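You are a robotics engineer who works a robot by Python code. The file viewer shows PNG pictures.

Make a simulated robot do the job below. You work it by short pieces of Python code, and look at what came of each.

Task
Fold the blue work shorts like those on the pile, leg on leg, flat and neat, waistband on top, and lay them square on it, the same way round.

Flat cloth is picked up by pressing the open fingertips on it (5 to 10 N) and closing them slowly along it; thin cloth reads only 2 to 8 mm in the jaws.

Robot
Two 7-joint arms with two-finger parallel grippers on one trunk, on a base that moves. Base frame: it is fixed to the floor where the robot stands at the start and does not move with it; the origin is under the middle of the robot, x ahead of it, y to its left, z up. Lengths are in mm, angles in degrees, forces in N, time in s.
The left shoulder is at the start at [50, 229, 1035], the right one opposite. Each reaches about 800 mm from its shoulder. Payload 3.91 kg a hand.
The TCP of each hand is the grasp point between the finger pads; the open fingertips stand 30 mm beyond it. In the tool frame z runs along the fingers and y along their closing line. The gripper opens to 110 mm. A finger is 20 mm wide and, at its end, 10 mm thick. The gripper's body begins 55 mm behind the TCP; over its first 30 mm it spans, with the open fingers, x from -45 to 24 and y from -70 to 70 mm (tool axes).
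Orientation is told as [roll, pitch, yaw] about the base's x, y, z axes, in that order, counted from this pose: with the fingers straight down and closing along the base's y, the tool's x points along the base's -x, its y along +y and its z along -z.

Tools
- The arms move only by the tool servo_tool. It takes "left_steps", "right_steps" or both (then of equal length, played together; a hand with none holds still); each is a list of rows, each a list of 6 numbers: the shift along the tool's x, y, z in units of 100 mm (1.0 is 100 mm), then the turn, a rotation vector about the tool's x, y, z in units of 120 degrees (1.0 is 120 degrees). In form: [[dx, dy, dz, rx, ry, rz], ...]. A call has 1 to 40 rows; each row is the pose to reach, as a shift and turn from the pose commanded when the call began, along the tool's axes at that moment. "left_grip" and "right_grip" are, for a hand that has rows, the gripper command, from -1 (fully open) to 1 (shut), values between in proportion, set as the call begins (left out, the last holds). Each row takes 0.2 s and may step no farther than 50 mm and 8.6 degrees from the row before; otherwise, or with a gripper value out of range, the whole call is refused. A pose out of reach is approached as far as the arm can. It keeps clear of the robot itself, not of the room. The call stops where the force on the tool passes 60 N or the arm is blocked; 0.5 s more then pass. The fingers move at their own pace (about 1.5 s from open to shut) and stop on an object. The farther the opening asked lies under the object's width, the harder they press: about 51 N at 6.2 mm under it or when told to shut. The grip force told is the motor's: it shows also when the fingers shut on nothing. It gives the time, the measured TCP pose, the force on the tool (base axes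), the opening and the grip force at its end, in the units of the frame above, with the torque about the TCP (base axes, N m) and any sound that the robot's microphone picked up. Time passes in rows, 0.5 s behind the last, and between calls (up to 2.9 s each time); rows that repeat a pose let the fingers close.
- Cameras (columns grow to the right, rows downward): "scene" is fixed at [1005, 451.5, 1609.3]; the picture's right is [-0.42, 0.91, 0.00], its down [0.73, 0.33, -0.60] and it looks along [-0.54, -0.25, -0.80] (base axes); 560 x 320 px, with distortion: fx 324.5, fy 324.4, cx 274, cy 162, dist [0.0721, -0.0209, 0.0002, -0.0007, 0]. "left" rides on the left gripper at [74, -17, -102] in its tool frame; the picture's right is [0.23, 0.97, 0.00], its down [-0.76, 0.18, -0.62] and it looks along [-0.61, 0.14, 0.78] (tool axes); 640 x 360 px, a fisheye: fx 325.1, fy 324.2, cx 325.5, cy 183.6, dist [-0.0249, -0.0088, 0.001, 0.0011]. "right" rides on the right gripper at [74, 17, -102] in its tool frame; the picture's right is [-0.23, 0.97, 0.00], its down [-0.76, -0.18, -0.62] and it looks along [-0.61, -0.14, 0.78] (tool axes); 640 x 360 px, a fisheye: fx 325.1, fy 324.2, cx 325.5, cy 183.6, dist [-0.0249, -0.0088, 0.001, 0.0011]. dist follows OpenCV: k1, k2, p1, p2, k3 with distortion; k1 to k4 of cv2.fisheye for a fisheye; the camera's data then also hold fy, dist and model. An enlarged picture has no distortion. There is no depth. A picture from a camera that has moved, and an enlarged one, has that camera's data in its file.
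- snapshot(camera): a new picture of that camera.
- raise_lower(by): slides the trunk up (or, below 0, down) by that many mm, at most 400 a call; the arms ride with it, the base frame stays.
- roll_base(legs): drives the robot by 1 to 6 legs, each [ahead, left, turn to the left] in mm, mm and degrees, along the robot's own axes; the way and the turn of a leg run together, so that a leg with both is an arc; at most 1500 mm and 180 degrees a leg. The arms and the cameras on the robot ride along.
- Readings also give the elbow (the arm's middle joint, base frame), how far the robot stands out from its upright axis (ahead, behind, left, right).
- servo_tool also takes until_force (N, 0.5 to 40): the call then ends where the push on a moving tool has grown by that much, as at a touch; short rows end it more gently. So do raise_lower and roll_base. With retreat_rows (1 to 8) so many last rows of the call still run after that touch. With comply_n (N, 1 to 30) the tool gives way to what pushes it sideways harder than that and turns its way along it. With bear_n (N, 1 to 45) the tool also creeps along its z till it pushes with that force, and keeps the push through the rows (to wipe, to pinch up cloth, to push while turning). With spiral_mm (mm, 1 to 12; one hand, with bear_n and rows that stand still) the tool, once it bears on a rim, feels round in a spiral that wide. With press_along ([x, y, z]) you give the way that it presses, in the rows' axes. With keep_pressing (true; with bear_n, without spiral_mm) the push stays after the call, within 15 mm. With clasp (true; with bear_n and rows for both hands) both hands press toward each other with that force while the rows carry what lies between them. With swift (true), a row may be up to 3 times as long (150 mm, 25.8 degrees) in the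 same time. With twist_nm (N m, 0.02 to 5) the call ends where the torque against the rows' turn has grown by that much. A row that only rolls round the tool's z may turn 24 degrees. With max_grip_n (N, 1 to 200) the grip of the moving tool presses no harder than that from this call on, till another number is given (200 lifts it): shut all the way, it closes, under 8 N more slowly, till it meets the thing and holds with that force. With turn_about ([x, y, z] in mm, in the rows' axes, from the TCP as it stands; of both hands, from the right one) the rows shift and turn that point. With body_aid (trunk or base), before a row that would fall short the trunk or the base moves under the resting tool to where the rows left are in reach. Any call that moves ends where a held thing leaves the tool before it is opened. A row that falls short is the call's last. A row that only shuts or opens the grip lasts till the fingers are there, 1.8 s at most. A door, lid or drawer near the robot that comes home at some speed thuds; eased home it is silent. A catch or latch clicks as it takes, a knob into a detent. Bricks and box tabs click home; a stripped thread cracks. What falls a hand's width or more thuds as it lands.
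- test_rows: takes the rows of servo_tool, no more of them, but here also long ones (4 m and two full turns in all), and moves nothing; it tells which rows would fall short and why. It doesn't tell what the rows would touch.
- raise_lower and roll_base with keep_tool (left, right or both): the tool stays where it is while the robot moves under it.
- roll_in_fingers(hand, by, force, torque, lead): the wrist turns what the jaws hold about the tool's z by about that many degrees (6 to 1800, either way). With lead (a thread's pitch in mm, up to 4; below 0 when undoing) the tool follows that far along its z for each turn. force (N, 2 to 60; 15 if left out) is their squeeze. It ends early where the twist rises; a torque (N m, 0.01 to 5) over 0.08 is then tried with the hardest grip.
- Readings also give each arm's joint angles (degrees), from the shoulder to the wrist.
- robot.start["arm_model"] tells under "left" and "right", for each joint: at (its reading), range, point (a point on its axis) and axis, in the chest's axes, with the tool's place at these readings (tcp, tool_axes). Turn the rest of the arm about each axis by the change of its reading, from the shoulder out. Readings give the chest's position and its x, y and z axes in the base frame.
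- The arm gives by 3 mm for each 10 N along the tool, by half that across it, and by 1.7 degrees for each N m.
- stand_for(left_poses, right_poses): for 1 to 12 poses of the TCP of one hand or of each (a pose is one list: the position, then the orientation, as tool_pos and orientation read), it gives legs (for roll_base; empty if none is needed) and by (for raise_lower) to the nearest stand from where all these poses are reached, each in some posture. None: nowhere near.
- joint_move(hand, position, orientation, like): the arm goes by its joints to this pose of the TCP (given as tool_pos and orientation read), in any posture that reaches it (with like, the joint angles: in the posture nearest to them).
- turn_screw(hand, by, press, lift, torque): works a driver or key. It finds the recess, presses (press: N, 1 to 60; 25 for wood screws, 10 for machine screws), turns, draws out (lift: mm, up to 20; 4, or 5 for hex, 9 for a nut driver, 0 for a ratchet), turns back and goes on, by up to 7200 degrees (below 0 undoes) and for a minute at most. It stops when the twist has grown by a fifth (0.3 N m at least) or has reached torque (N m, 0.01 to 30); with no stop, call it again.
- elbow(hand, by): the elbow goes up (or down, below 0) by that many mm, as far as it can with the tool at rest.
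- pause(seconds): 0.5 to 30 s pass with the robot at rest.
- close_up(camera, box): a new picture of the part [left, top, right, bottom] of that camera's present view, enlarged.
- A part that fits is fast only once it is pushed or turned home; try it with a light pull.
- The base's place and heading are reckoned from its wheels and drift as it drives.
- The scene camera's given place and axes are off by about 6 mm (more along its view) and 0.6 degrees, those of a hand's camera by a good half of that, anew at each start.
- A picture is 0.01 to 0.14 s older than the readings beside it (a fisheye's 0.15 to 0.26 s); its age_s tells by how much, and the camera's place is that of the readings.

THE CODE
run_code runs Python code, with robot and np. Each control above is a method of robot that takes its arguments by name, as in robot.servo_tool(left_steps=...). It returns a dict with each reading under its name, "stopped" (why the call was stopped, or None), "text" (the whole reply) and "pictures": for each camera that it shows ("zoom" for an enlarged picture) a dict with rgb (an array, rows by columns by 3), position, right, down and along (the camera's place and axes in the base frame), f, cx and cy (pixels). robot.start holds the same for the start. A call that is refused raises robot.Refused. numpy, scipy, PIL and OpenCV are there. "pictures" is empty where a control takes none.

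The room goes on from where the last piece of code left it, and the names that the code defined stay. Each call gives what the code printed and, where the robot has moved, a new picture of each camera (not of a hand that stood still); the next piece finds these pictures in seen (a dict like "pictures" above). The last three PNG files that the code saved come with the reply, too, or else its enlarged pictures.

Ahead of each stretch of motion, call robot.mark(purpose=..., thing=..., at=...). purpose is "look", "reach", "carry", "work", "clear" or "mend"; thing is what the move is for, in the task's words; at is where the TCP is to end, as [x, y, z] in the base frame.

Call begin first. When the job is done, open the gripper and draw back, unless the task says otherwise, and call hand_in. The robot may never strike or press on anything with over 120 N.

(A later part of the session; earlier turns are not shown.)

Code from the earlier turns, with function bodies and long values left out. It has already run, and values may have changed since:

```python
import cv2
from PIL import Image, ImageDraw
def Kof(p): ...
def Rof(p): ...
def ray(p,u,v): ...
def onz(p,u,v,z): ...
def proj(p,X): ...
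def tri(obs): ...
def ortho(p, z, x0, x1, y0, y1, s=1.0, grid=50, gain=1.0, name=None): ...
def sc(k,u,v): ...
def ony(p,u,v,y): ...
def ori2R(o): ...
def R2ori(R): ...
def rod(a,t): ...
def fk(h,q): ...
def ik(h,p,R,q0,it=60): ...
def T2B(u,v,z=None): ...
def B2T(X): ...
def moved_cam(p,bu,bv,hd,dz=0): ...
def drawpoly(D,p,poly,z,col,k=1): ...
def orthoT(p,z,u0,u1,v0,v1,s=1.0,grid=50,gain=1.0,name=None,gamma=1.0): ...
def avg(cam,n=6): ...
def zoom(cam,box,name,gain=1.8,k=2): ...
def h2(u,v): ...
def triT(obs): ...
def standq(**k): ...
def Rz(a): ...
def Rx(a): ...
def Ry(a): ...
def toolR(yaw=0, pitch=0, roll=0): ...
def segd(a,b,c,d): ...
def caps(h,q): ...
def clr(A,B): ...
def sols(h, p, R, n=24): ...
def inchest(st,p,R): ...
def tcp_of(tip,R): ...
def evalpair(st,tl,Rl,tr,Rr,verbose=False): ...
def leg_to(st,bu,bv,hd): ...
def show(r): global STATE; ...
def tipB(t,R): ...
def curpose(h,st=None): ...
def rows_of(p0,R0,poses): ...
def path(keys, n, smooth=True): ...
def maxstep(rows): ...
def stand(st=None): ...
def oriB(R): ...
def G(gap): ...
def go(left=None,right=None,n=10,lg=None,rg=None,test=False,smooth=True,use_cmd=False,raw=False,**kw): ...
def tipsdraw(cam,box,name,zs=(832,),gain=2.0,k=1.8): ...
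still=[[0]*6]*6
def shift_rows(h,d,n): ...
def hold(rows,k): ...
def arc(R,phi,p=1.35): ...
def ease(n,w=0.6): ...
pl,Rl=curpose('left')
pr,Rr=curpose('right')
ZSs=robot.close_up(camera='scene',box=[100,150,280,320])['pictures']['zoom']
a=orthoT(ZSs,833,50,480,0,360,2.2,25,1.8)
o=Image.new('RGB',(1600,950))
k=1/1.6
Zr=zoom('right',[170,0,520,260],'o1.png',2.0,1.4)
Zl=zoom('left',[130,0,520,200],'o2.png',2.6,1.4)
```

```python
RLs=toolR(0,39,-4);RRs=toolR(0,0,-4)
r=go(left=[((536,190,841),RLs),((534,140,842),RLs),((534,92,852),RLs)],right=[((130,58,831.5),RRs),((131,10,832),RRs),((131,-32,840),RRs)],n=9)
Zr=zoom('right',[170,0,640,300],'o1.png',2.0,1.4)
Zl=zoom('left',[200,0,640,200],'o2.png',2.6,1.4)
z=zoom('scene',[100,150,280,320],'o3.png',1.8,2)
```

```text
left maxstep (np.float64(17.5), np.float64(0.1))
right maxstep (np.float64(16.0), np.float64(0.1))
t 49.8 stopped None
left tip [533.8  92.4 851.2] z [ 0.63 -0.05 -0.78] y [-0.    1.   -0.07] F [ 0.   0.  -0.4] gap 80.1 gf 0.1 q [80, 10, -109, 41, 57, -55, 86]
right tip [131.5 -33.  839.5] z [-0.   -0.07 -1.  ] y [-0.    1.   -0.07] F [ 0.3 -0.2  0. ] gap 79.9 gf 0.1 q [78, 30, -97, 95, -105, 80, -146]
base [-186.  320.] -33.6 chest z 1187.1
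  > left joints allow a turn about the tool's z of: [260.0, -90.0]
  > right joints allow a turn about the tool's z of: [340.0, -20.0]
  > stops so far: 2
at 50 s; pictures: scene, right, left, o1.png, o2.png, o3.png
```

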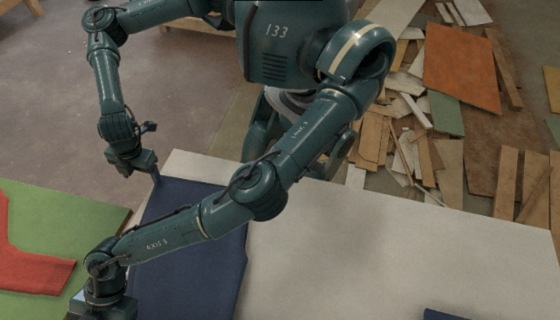

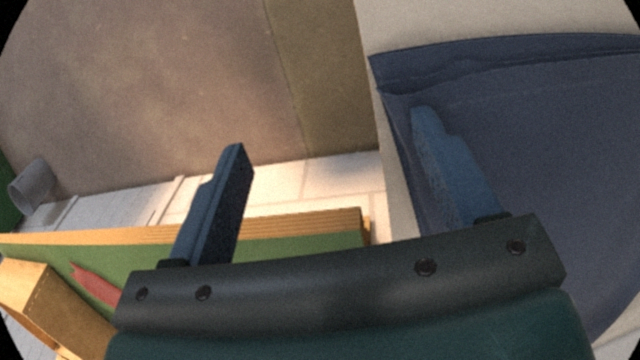

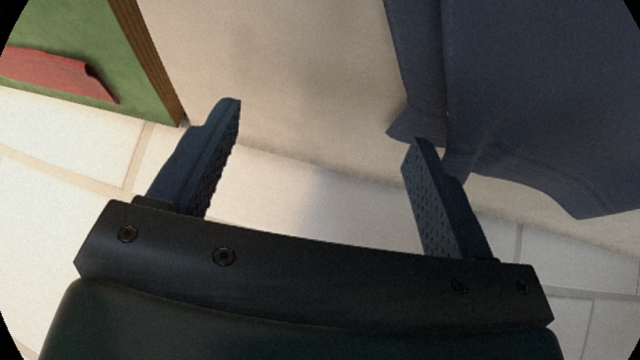

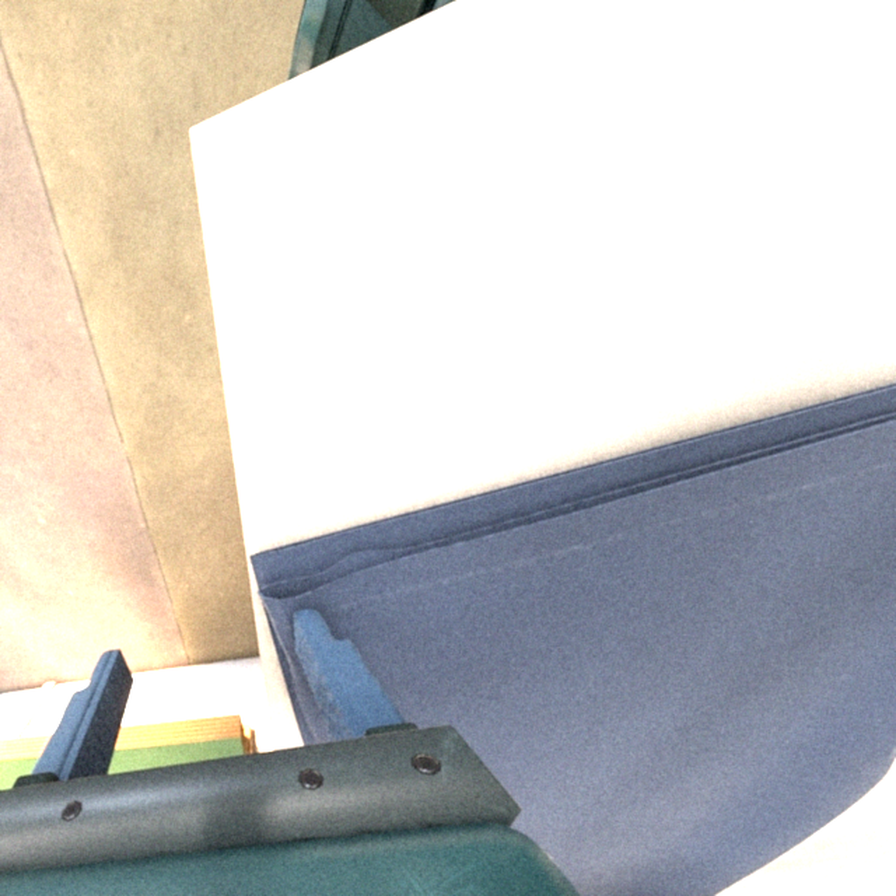

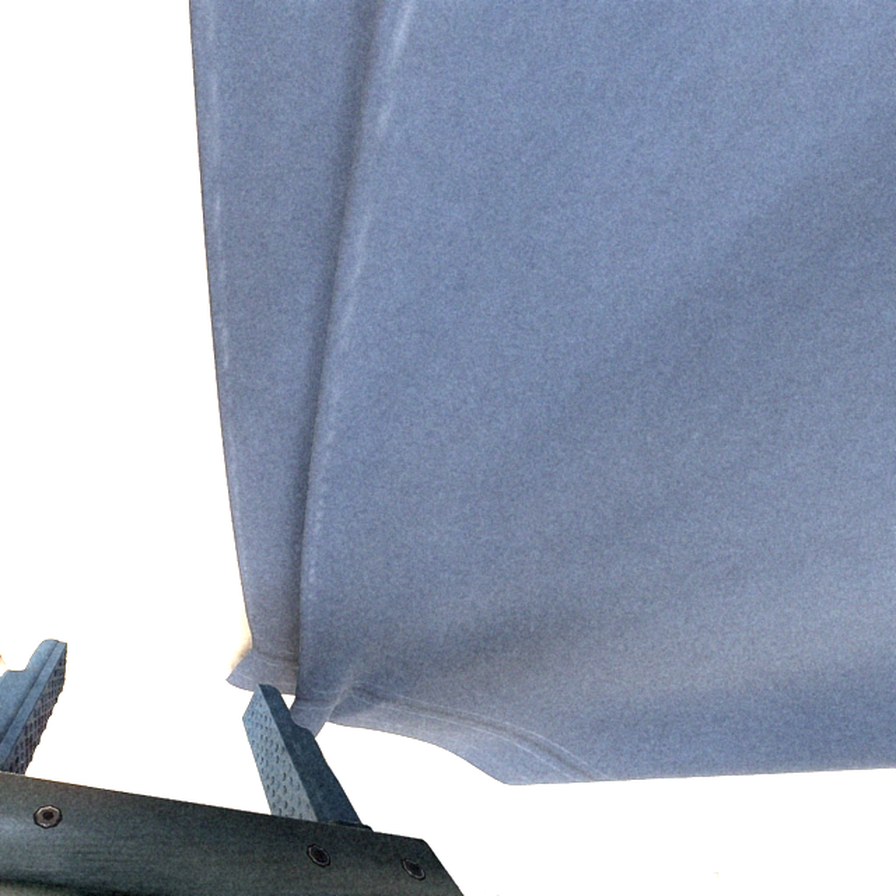

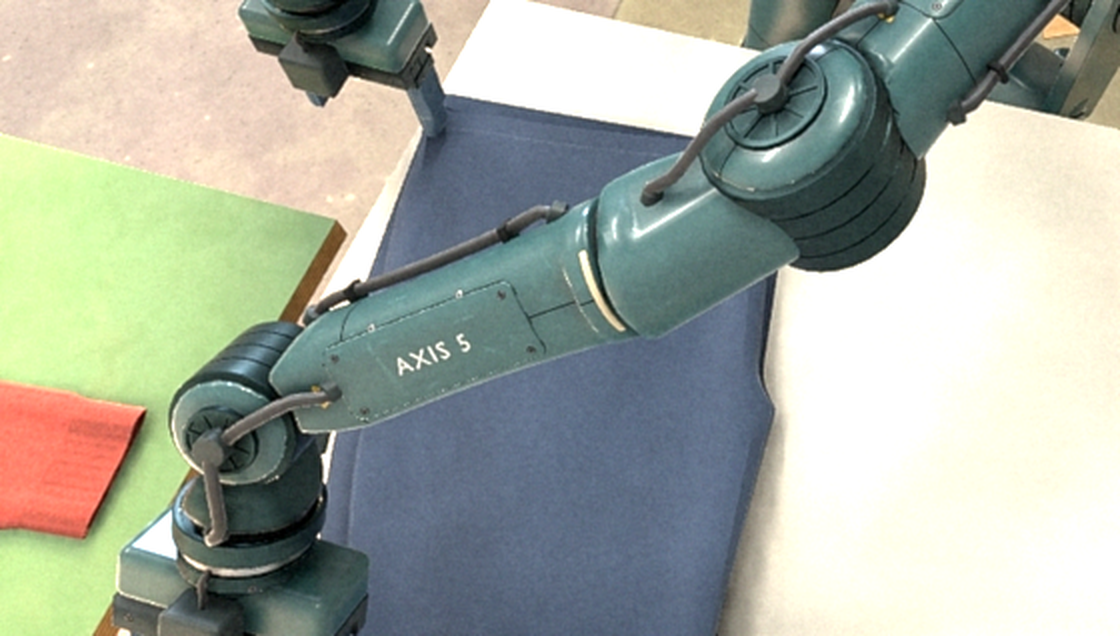

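```python
Zl2=zoom('left',[370,80,540,230],'o1.png',2.6,1.8)
a=orthoT(Zr,827,50,400,-30,360,2.3,25,1.8);b=orthoT(Zl,829,380,630,30,400,2.3,25,2.4)
o=Image.new('RGB',(1760,810));o.paste(a,(0,0));o.paste(b,(900,0));o.save('o2.png')
```

```text
at 50 s; pictures: o1.png, o2.png
```

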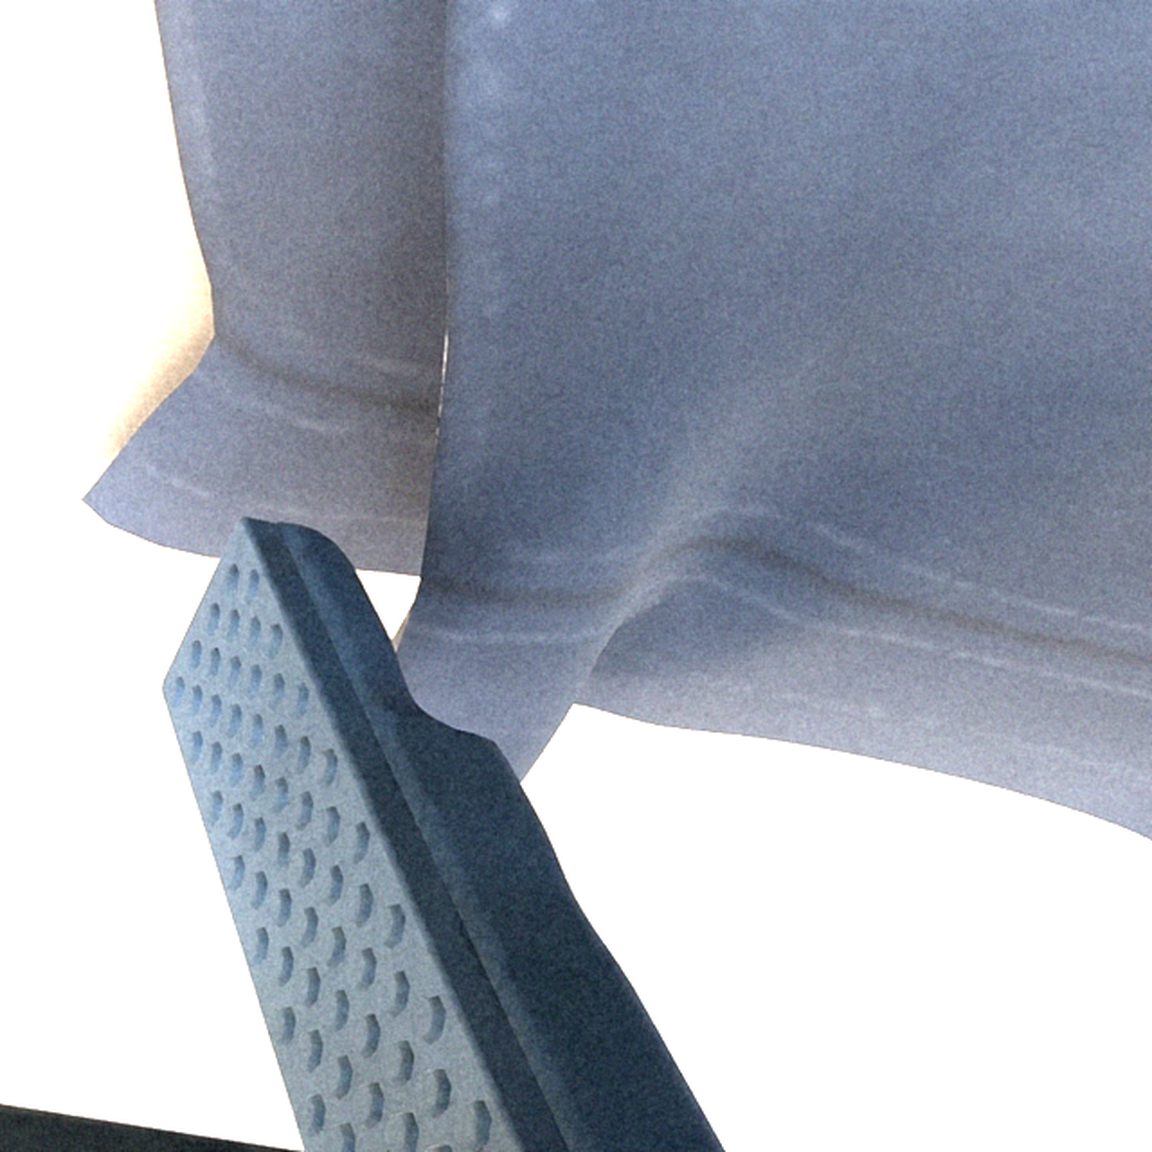

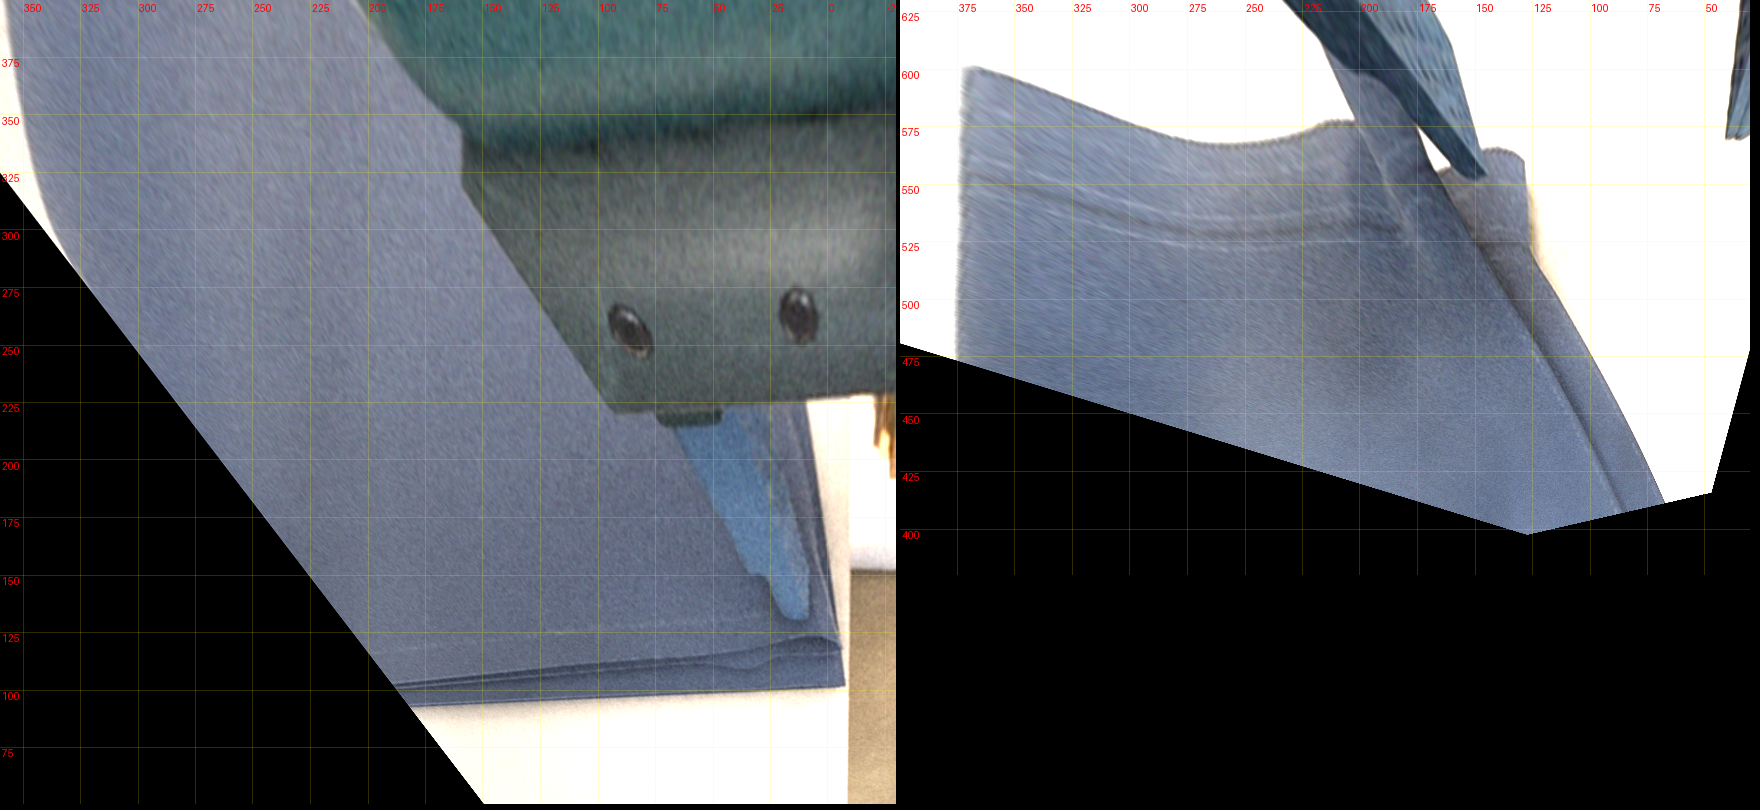

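```python
R2=toolR(-90,15,0)
robot.mark(purpose='reach',thing='cross-fold line of the blue work shorts',at=tipB((300,290,828),R2).tolist())
print(evalpair(stand(),(300,290,826),R2,(300,55,826),R2))
r=go(left=[((525,82,880),toolR(0,37,-4)),((450,170,1000),toolR(-35,28,0)),((300,320,1030),R2)],right=[((135,-30,880),toolR(-5,0,-4)),((200,-20,930),toolR(-45,8,0)),((290,35,930),R2)],n=16,lg=60,rg=60)
```

```text
((70, 65, 65), 377, 591)
left maxstep (np.float64(35.3), np.float64(7.7))
right maxstep (np.float64(23.5), np.float64(7.3))
t 53.5 stopped None
left tip [ 300.2  320.9 1029.4] z [ 0.   -0.26 -0.97] y [ 1.   -0.    0.01] F [ 0.1 -0.3  0. ] gap 60.1 gf 0.1 q [109, 73, -100, 120, 101, -80, -10]
right tip [289.6  35.7 930.1] z [ 0.   -0.26 -0.97] y [ 1.  0. -0.] F [ 0.2 -0.5 -0.1] gap 59.8 gf 0.1 q [85, -6, -90, 54, -108, 94, -64]
base [-186.  320.] -33.6 chest z 1183.5
  > left joints allow a turn about the tool's z of: [160.0, -180.0]
  > right joints allow a turn about the tool's z of: [240.0, -110.0]
  > stops so far: 2
at 54 s; pictures: scene, right, left
```

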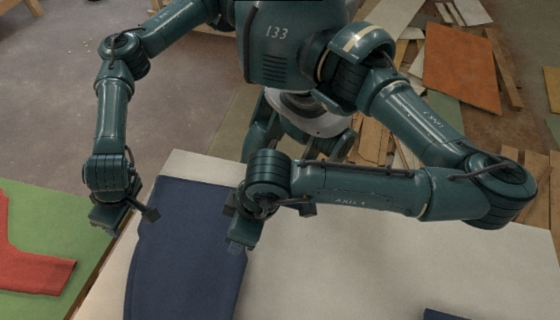

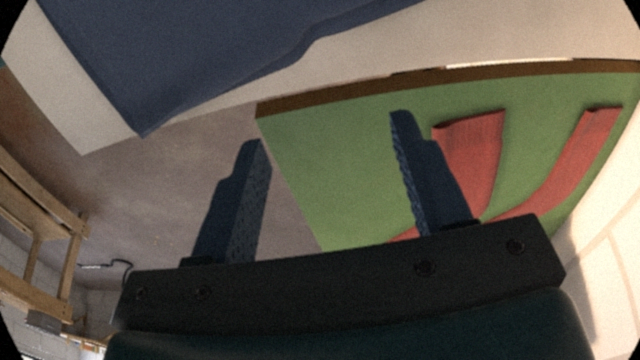

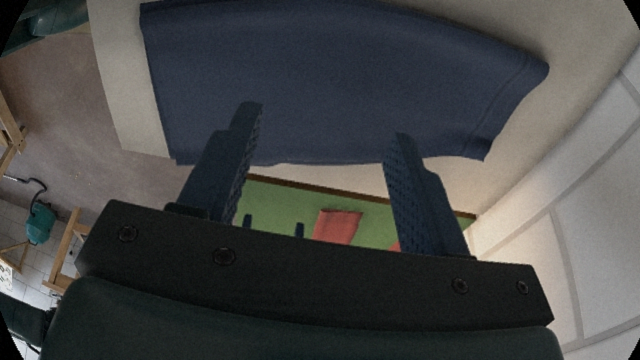

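```python
Za=robot.close_up(camera='left',box=[110,0,400,190])['pictures']['zoom']
Zb=zoom('left',[330,0,580,190],'o2.png',2.2,1.8)
Zc=robot.close_up(camera='right',box=[40,0,440,150])['pictures']['zoom']
Zs=robot.close_up(camera='scene',box=[100,150,280,320])['pictures']['zoom']
def comb(*ims):
    a=np.array(ims[0]).copy()
    for b in ims[1:]:
        b=np.array(b);m=(a[...,2]<8);m=cv2.dilate(m.astype(np.uint8),np.ones((5,5)))>0;a[m]=b[m]
    return Image.fromarray(a)
a=comb(orthoT(Za,828,50,610,-30,370,2,50,2),orthoT(Zb,828,50,610,-30,370,2,50,2));b=orthoT(Zs,828,50,610,-30,370,2,50,1.8)
o=Image.new('RGB',(1600,1120));o.paste(a,(0,0));o.paste(b,(800,0));o.save('o1.png')
orthoT(Zc,828,50,450,-30,200,3,25,2,'o3.png')
```

```text
at 54 s; pictures: o2.png, o1.png, o3.png
```

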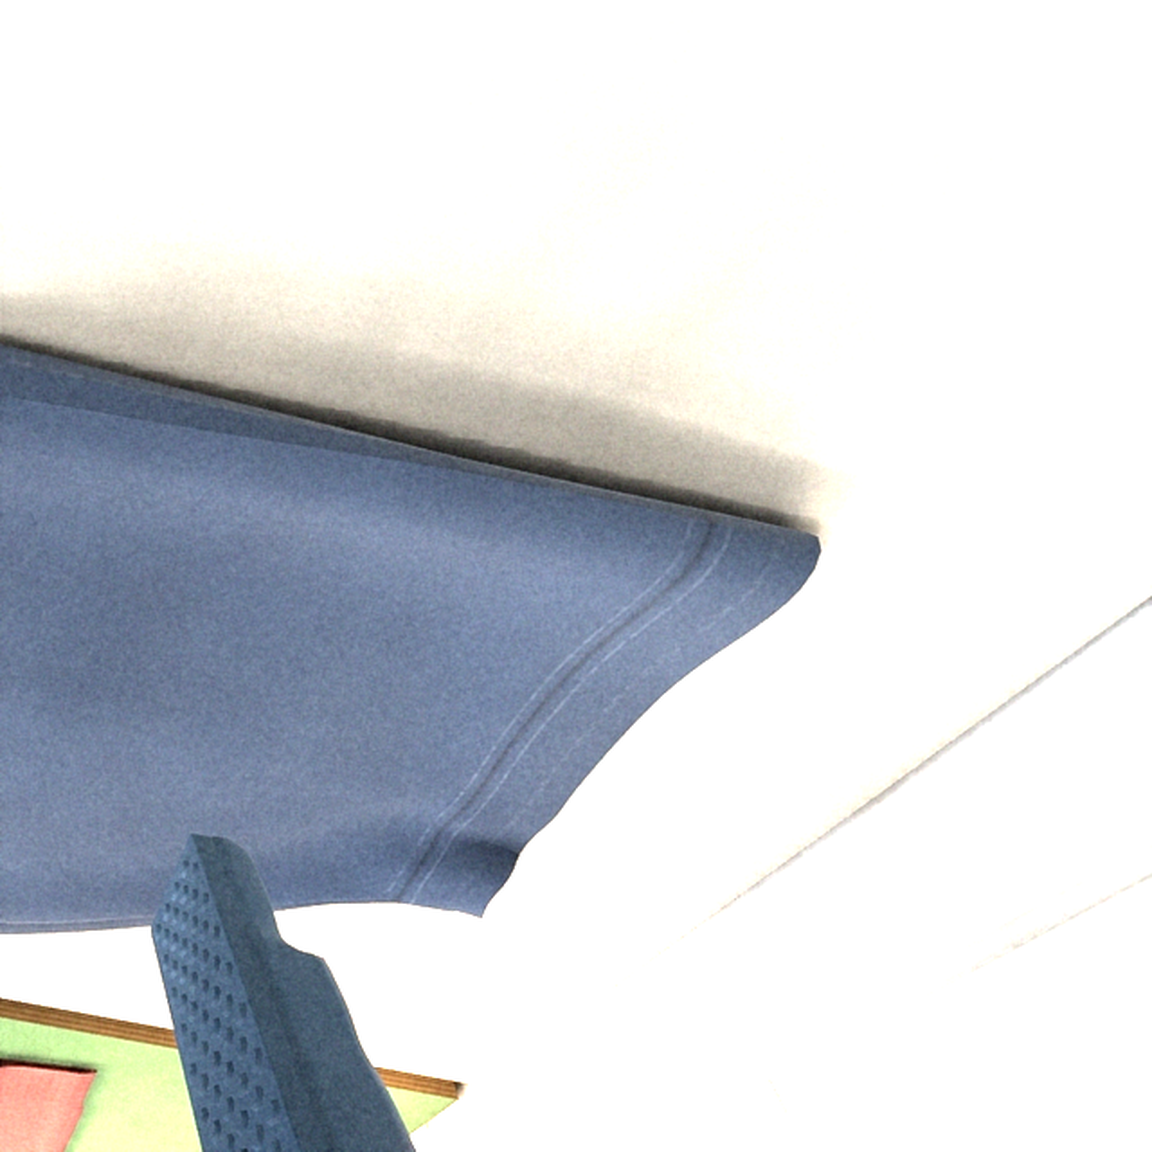

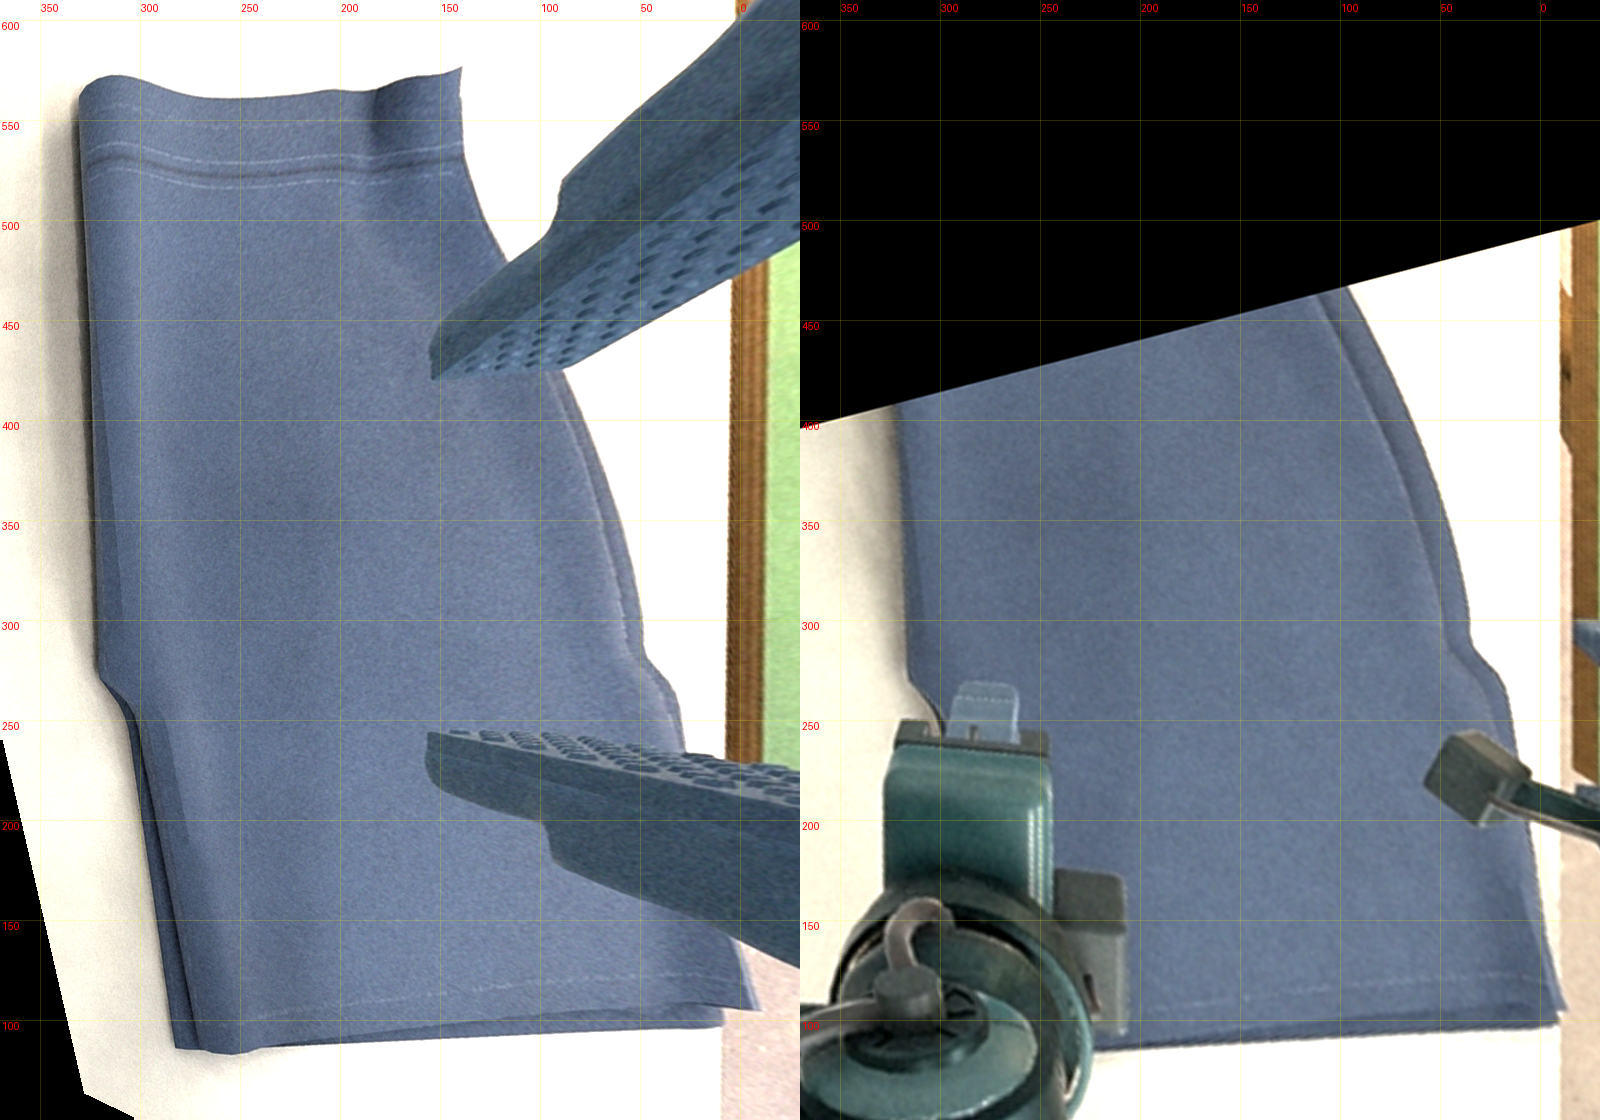

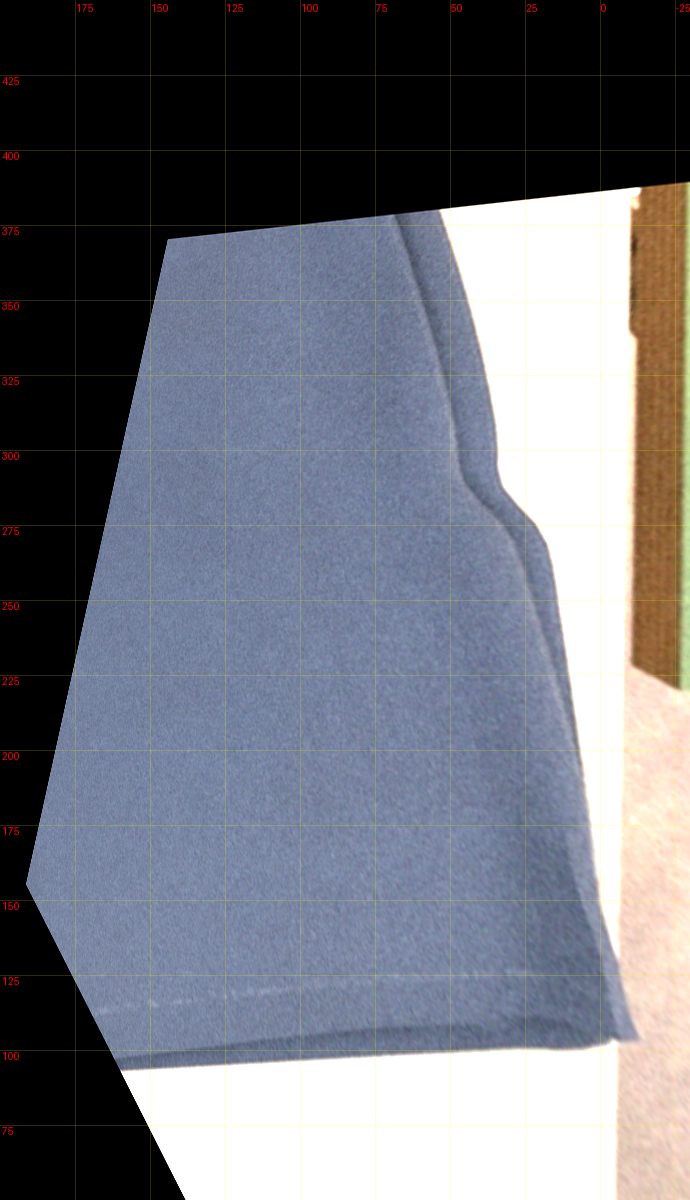

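```python
R2=toolR(-88,15,0)
r=go(left=[((291,296,880),R2),((290,293,846),R2)],right=[((297,58,870),R2),((298,60,842),R2)],n=8)
Za=tipsdraw('right',[200,20,460,220],'o1.png',(829,),2.0,1.5);Zb=tipsdraw('left',[200,0,460,200],'o2.png',(829,),2.0,1.5)
```

```text
left maxstep (np.float64(28.7), np.float64(0.4))
right maxstep (np.float64(14.2), np.float64(0.4))
t 55.6 stopped None
left tip [290.4 292.7 845.7] z [ 0.01 -0.26 -0.97] y [ 1.    0.03 -0.  ] F [-0.  -0.1  0.1] gap 60.1 gf 0.0 q [91, 64, -115, 116, 79, -53, -1]
right tip [298.1  60.2 841.4] z [ 0.01 -0.26 -0.96] y [1.   0.03 0.  ] F [ 0.2 -0.3  0.2] gap 59.8 gf 0.0 q [77, -13, -95, 43, -111, 85, -66]
base [-186.  320.] -33.6 chest z 1181.3
  > left joints allow a turn about the tool's z of: [170.0, -170.0]
  > right joints allow a turn about the tool's z of: [250.0, -100.0]
  > stops so far: 2
at 56 s; pictures: scene, right, left, o1.png, o2.png
```

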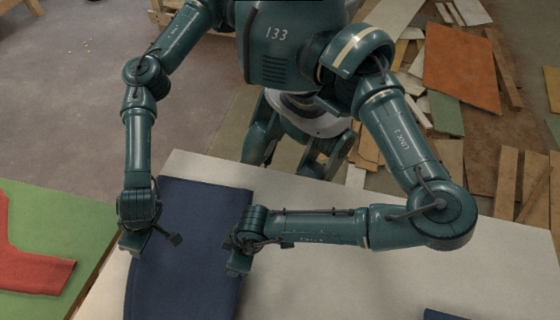

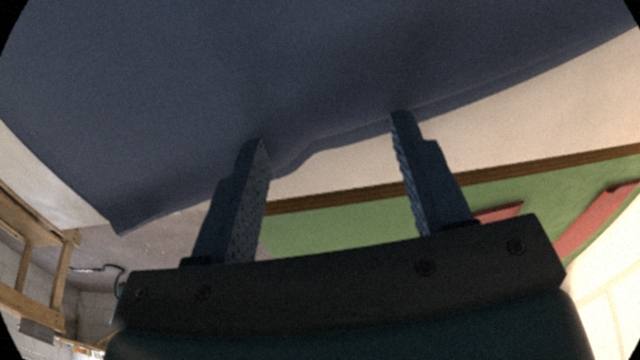

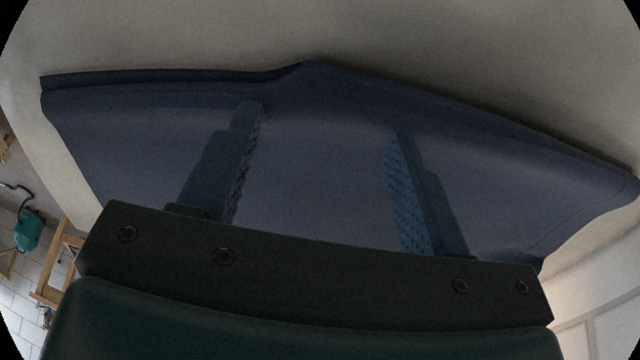

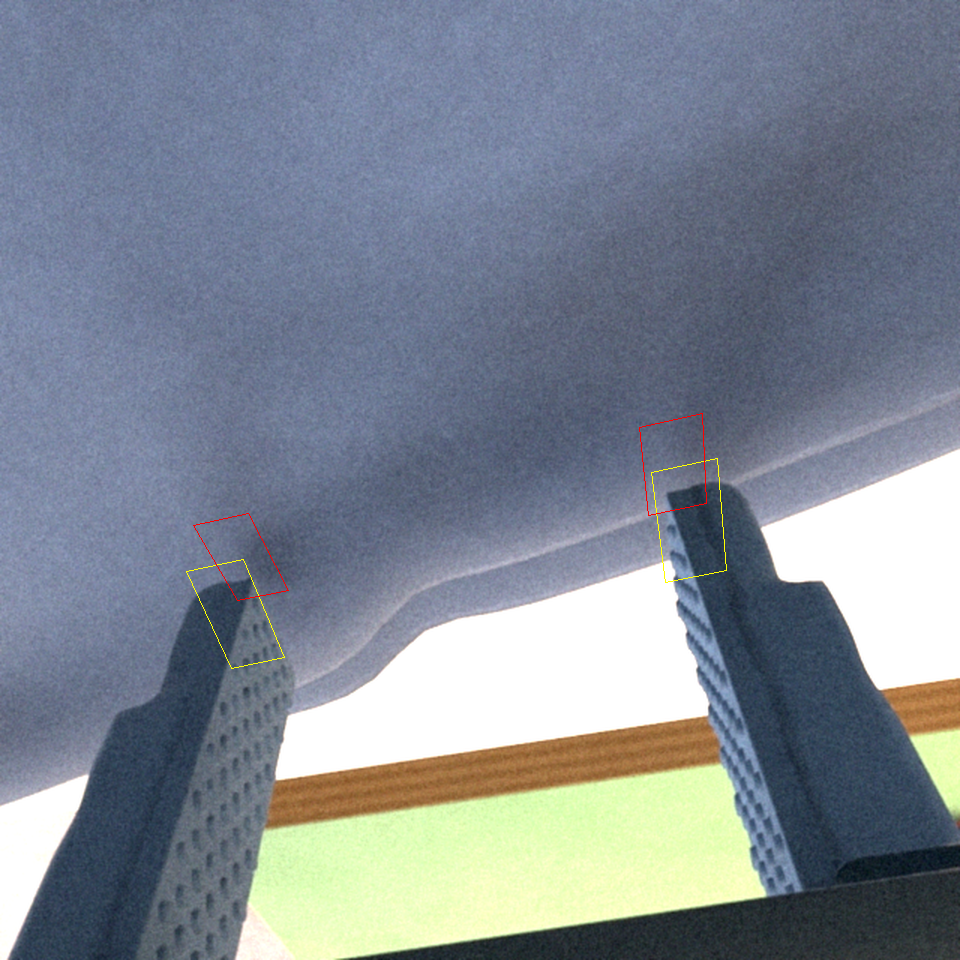

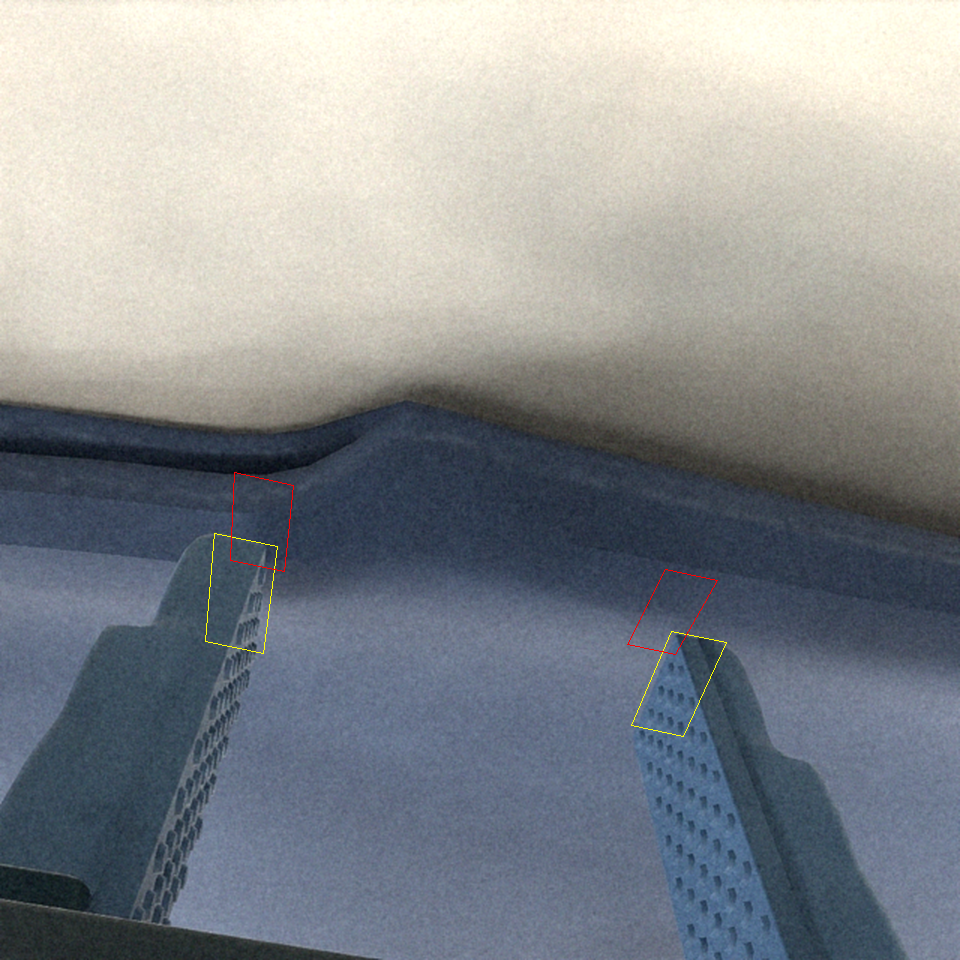

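```python
robot.mark(purpose='work',thing='pinch the blue work shorts at the cross fold',at=tipB((290,289,827),R2).tolist())
r=go(left=[((290,291,835),R2)],right=[((298,62,834),R2)],n=2)
r=robot.servo_tool(left_steps=still[:5],right_steps=still[:5],bear_n=8);show(r)
r=robot.servo_tool(left_steps=shift_rows('left',(0,0,-2.0),1),right_steps=shift_rows('right',(0,0,-2.2),1));show(r)
```

```text
left maxstep (np.float64(5.4), np.float64(0.2))
right maxstep (np.float64(3.8), np.float64(0.2))
t 56.5 stopped None
left tip [289.9 291.7 835. ] z [ 0.01 -0.26 -0.96] y [1.   0.04 0.  ] F [ 0.5  0.  -0.5] gap 60.1 gf 0.0 q [89, 63, -116, 115, 78, -51, 1]
right tip [298.4  61.6 834. ] z [ 0.01 -0.26 -0.97] y [1.   0.04 0.  ] F [-0.5 -0.3  0. ] gap 59.8 gf 0.1 q [76, -14, -95, 42, -111, 84, -67]
base [-186.  320.] -33.6 chest z 1181.4
  > left joints allow a turn about the tool's z of: [170.0, -170.0]
  > right joints allow a turn about the tool's z of: [250.0, -100.0]
  > stops so far: 2
t 57.9 stopped None
left tip [289.5 287.9 823.6] z [ 0.02 -0.26 -0.96] y [1.   0.04 0.01] F [-0.9  2.   6.5] gap 60.1 gf 0.0 q [87, 62, -116, 114, 76, -50, 2]
right tip [298.2  60.8 828. ] z [ 0.01 -0.26 -0.97] y [ 1.    0.04 -0.  ] F [0.1 0.6 8. ] gap 59.8 gf 0.0 q [75, -14, -96, 41, -112, 83, -68]
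base [-186.  320.] -33.6 chest z 1181.5
  > left joints allow a turn about the tool's z of: [170.0, -170.0]
  > right joints allow a turn about the tool's z of: [250.0, -100.0]
  > stops so far: 2
t 58.4 stopped None
left tip [289.3 288.  823.5] z [ 0.02 -0.27 -0.96] y [1.   0.04 0.01] F [-0.2  2.2  7.7] gap 60.1 gf 0.2 q [87, 62, -116, 114, 76, -50, 2]
right tip [298.3  60.9 827.9] z [ 0.01 -0.26 -0.97] y [1.   0.04 0.  ] F [-0.7  0.2  9.8] gap 59.8 gf 0.4 q [75, -14, -96, 41, -112, 83, -68]
base [-186.  320.] -33.6 chest z 1181.4
  > left joints allow a turn about the tool's z of: [170.0, -170.0]
  > right joints allow a turn about the tool's z of: [250.0, -100.0]
  > stops so far: 2
at 58 s; pictures: scene, right, left
```

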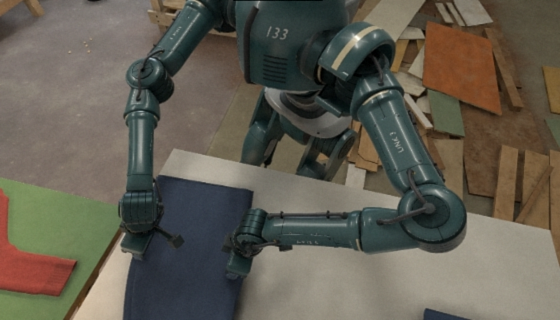

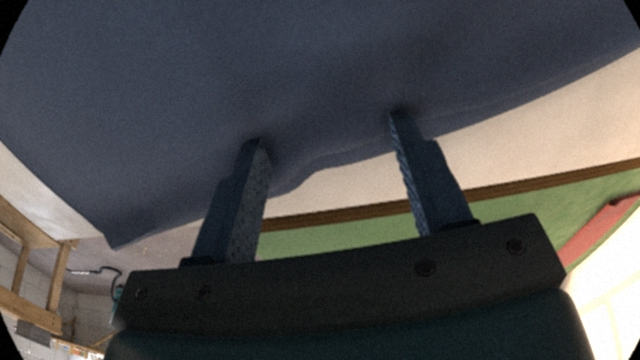

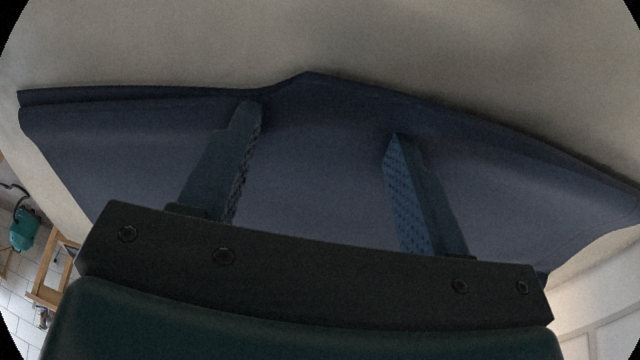

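```python
r=robot.servo_tool(left_steps=still,right_steps=still,left_grip=1,right_grip=1);show(r)
Za=zoom('right',[200,20,460,220],'o1.png',2.2,1.5);Zb=zoom('left',[200,0,460,200],'o2.png',2.8,1.5)
z=zoom('scene',[100,150,280,320],'o3.png',1.8,2)
```

```text
t 61.1 stopped None
left tip [289.5 286.2 823.7] z [ 0.02 -0.26 -0.96] y [1.   0.03 0.01] F [-0.8 -0.4  7.4] gap 7.0 gf 33.9 q [87, 62, -116, 114, 76, -50, 2]
right tip [299.3  61.1 827.9] z [ 0.01 -0.26 -0.97] y [1.   0.04 0.01] F [ 3.1  0.9 11.4] gap 8.1 gf 51.0 q [76, -14, -96, 40, -112, 83, -67]
base [-186.  320.] -33.6 chest z 1181.3
  > left joints allow a turn about the tool's z of: [170.0, -170.0]
  > right joints allow a turn about the tool's z of: [250.0, -100.0]
  > stops so far: 2
at 61 s; pictures: scene, right, left, o1.png, o2.png, o3.png
```

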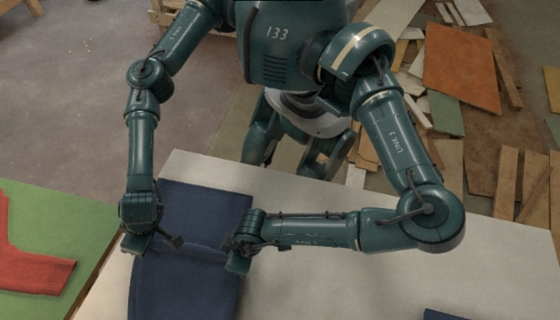

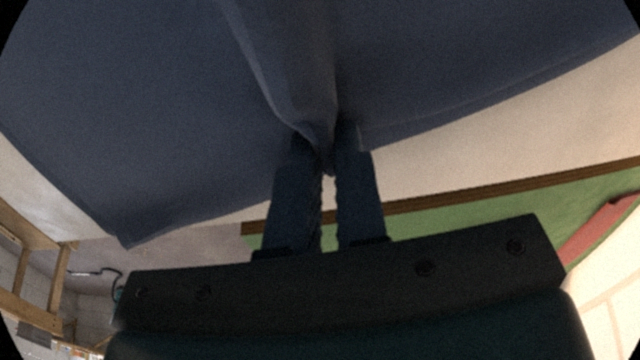

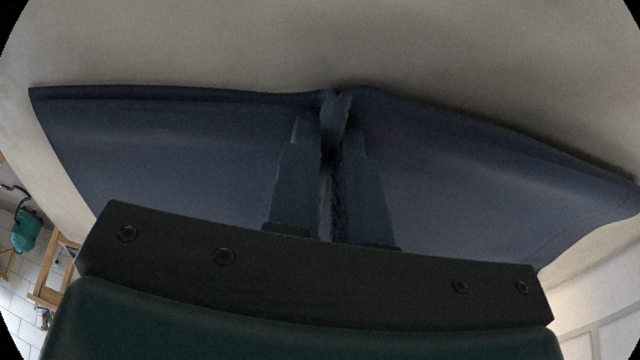

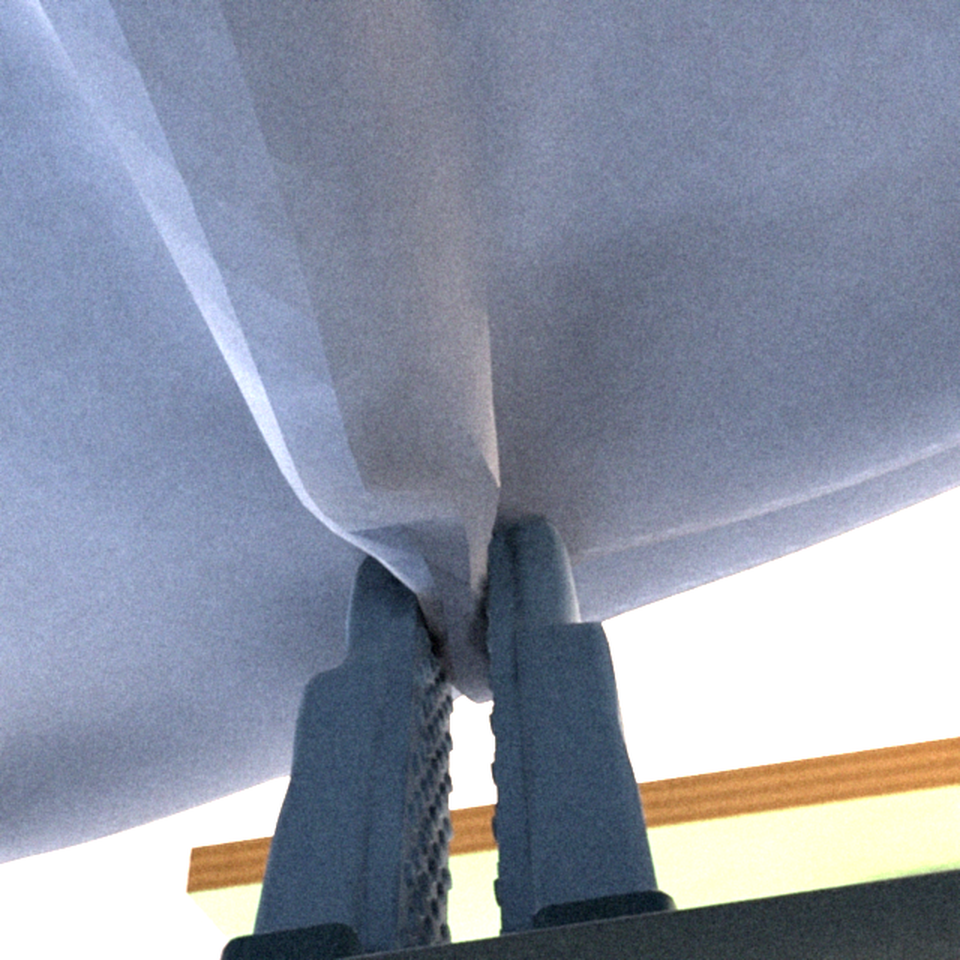

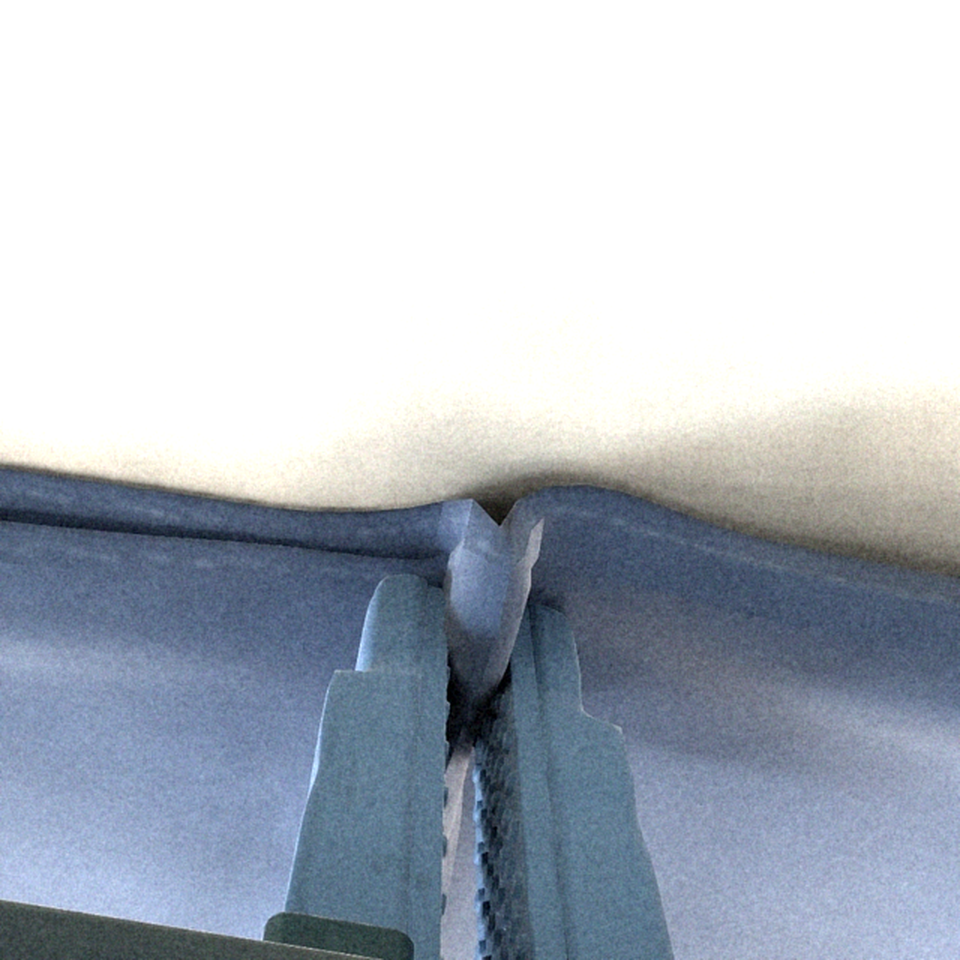

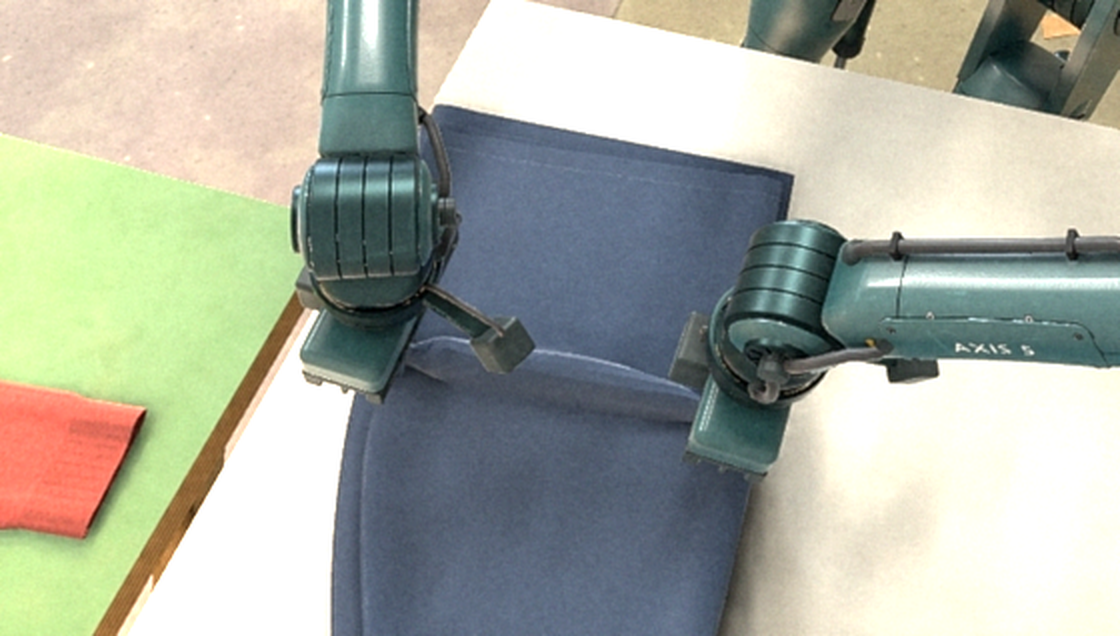

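```python
pl,Rl=curpose('left');pr,Rr=curpose('right')
robot.mark(purpose='carry',thing='folded blue work shorts to the pile',at=tipB((300,745,865),toolR(2,15,40)).tolist())
r=go(left=[((290,288,880),R2),((300,289,1128),R2)],right=[((299,60,883),R2),((309,60,1131),R2)],n=13)
z=zoom('scene',[60,60,300,320],'o3.png',1.8,2.4)
Za=zoom('right',[100,0,540,220],'o1.png',2.2,1.5);Zb=zoom('left',[100,0,540,220],'o2.png',2.6,1.5)
```

```text
left maxstep (np.float64(29.2), np.float64(0.2))
right maxstep (np.float64(29.1), np.float64(0.2))
t 64.2 stopped None
left tip [ 301.9  288.8 1123.8] z [ 0.   -0.26 -0.97] y [ 1.    0.04 -0.01] F [ 0.4 -3.2 -1.5] gap 6.8 gf 33.8 q [119, 63, -96, 111, 111, -89, -5]
right tip [ 309.5   59.2 1125.7] z [ 0.01 -0.25 -0.97] y [ 1.    0.04 -0.01] F [-0.3  2.9 -0.8] gap 6.4 gf 41.7 q [106, -19, -83, 30, -99, 107, -80]
base [-186.  320.] -33.6 chest z 1185.3
  > left joints allow a turn about the tool's z of: [170.0, -180.0]
  > right joints allow a turn about the tool's z of: [250.0, -90.0]
  > stops so far: 2
at 65 s; pictures: scene, right, left, o3.png, o1.png, o2.png
```

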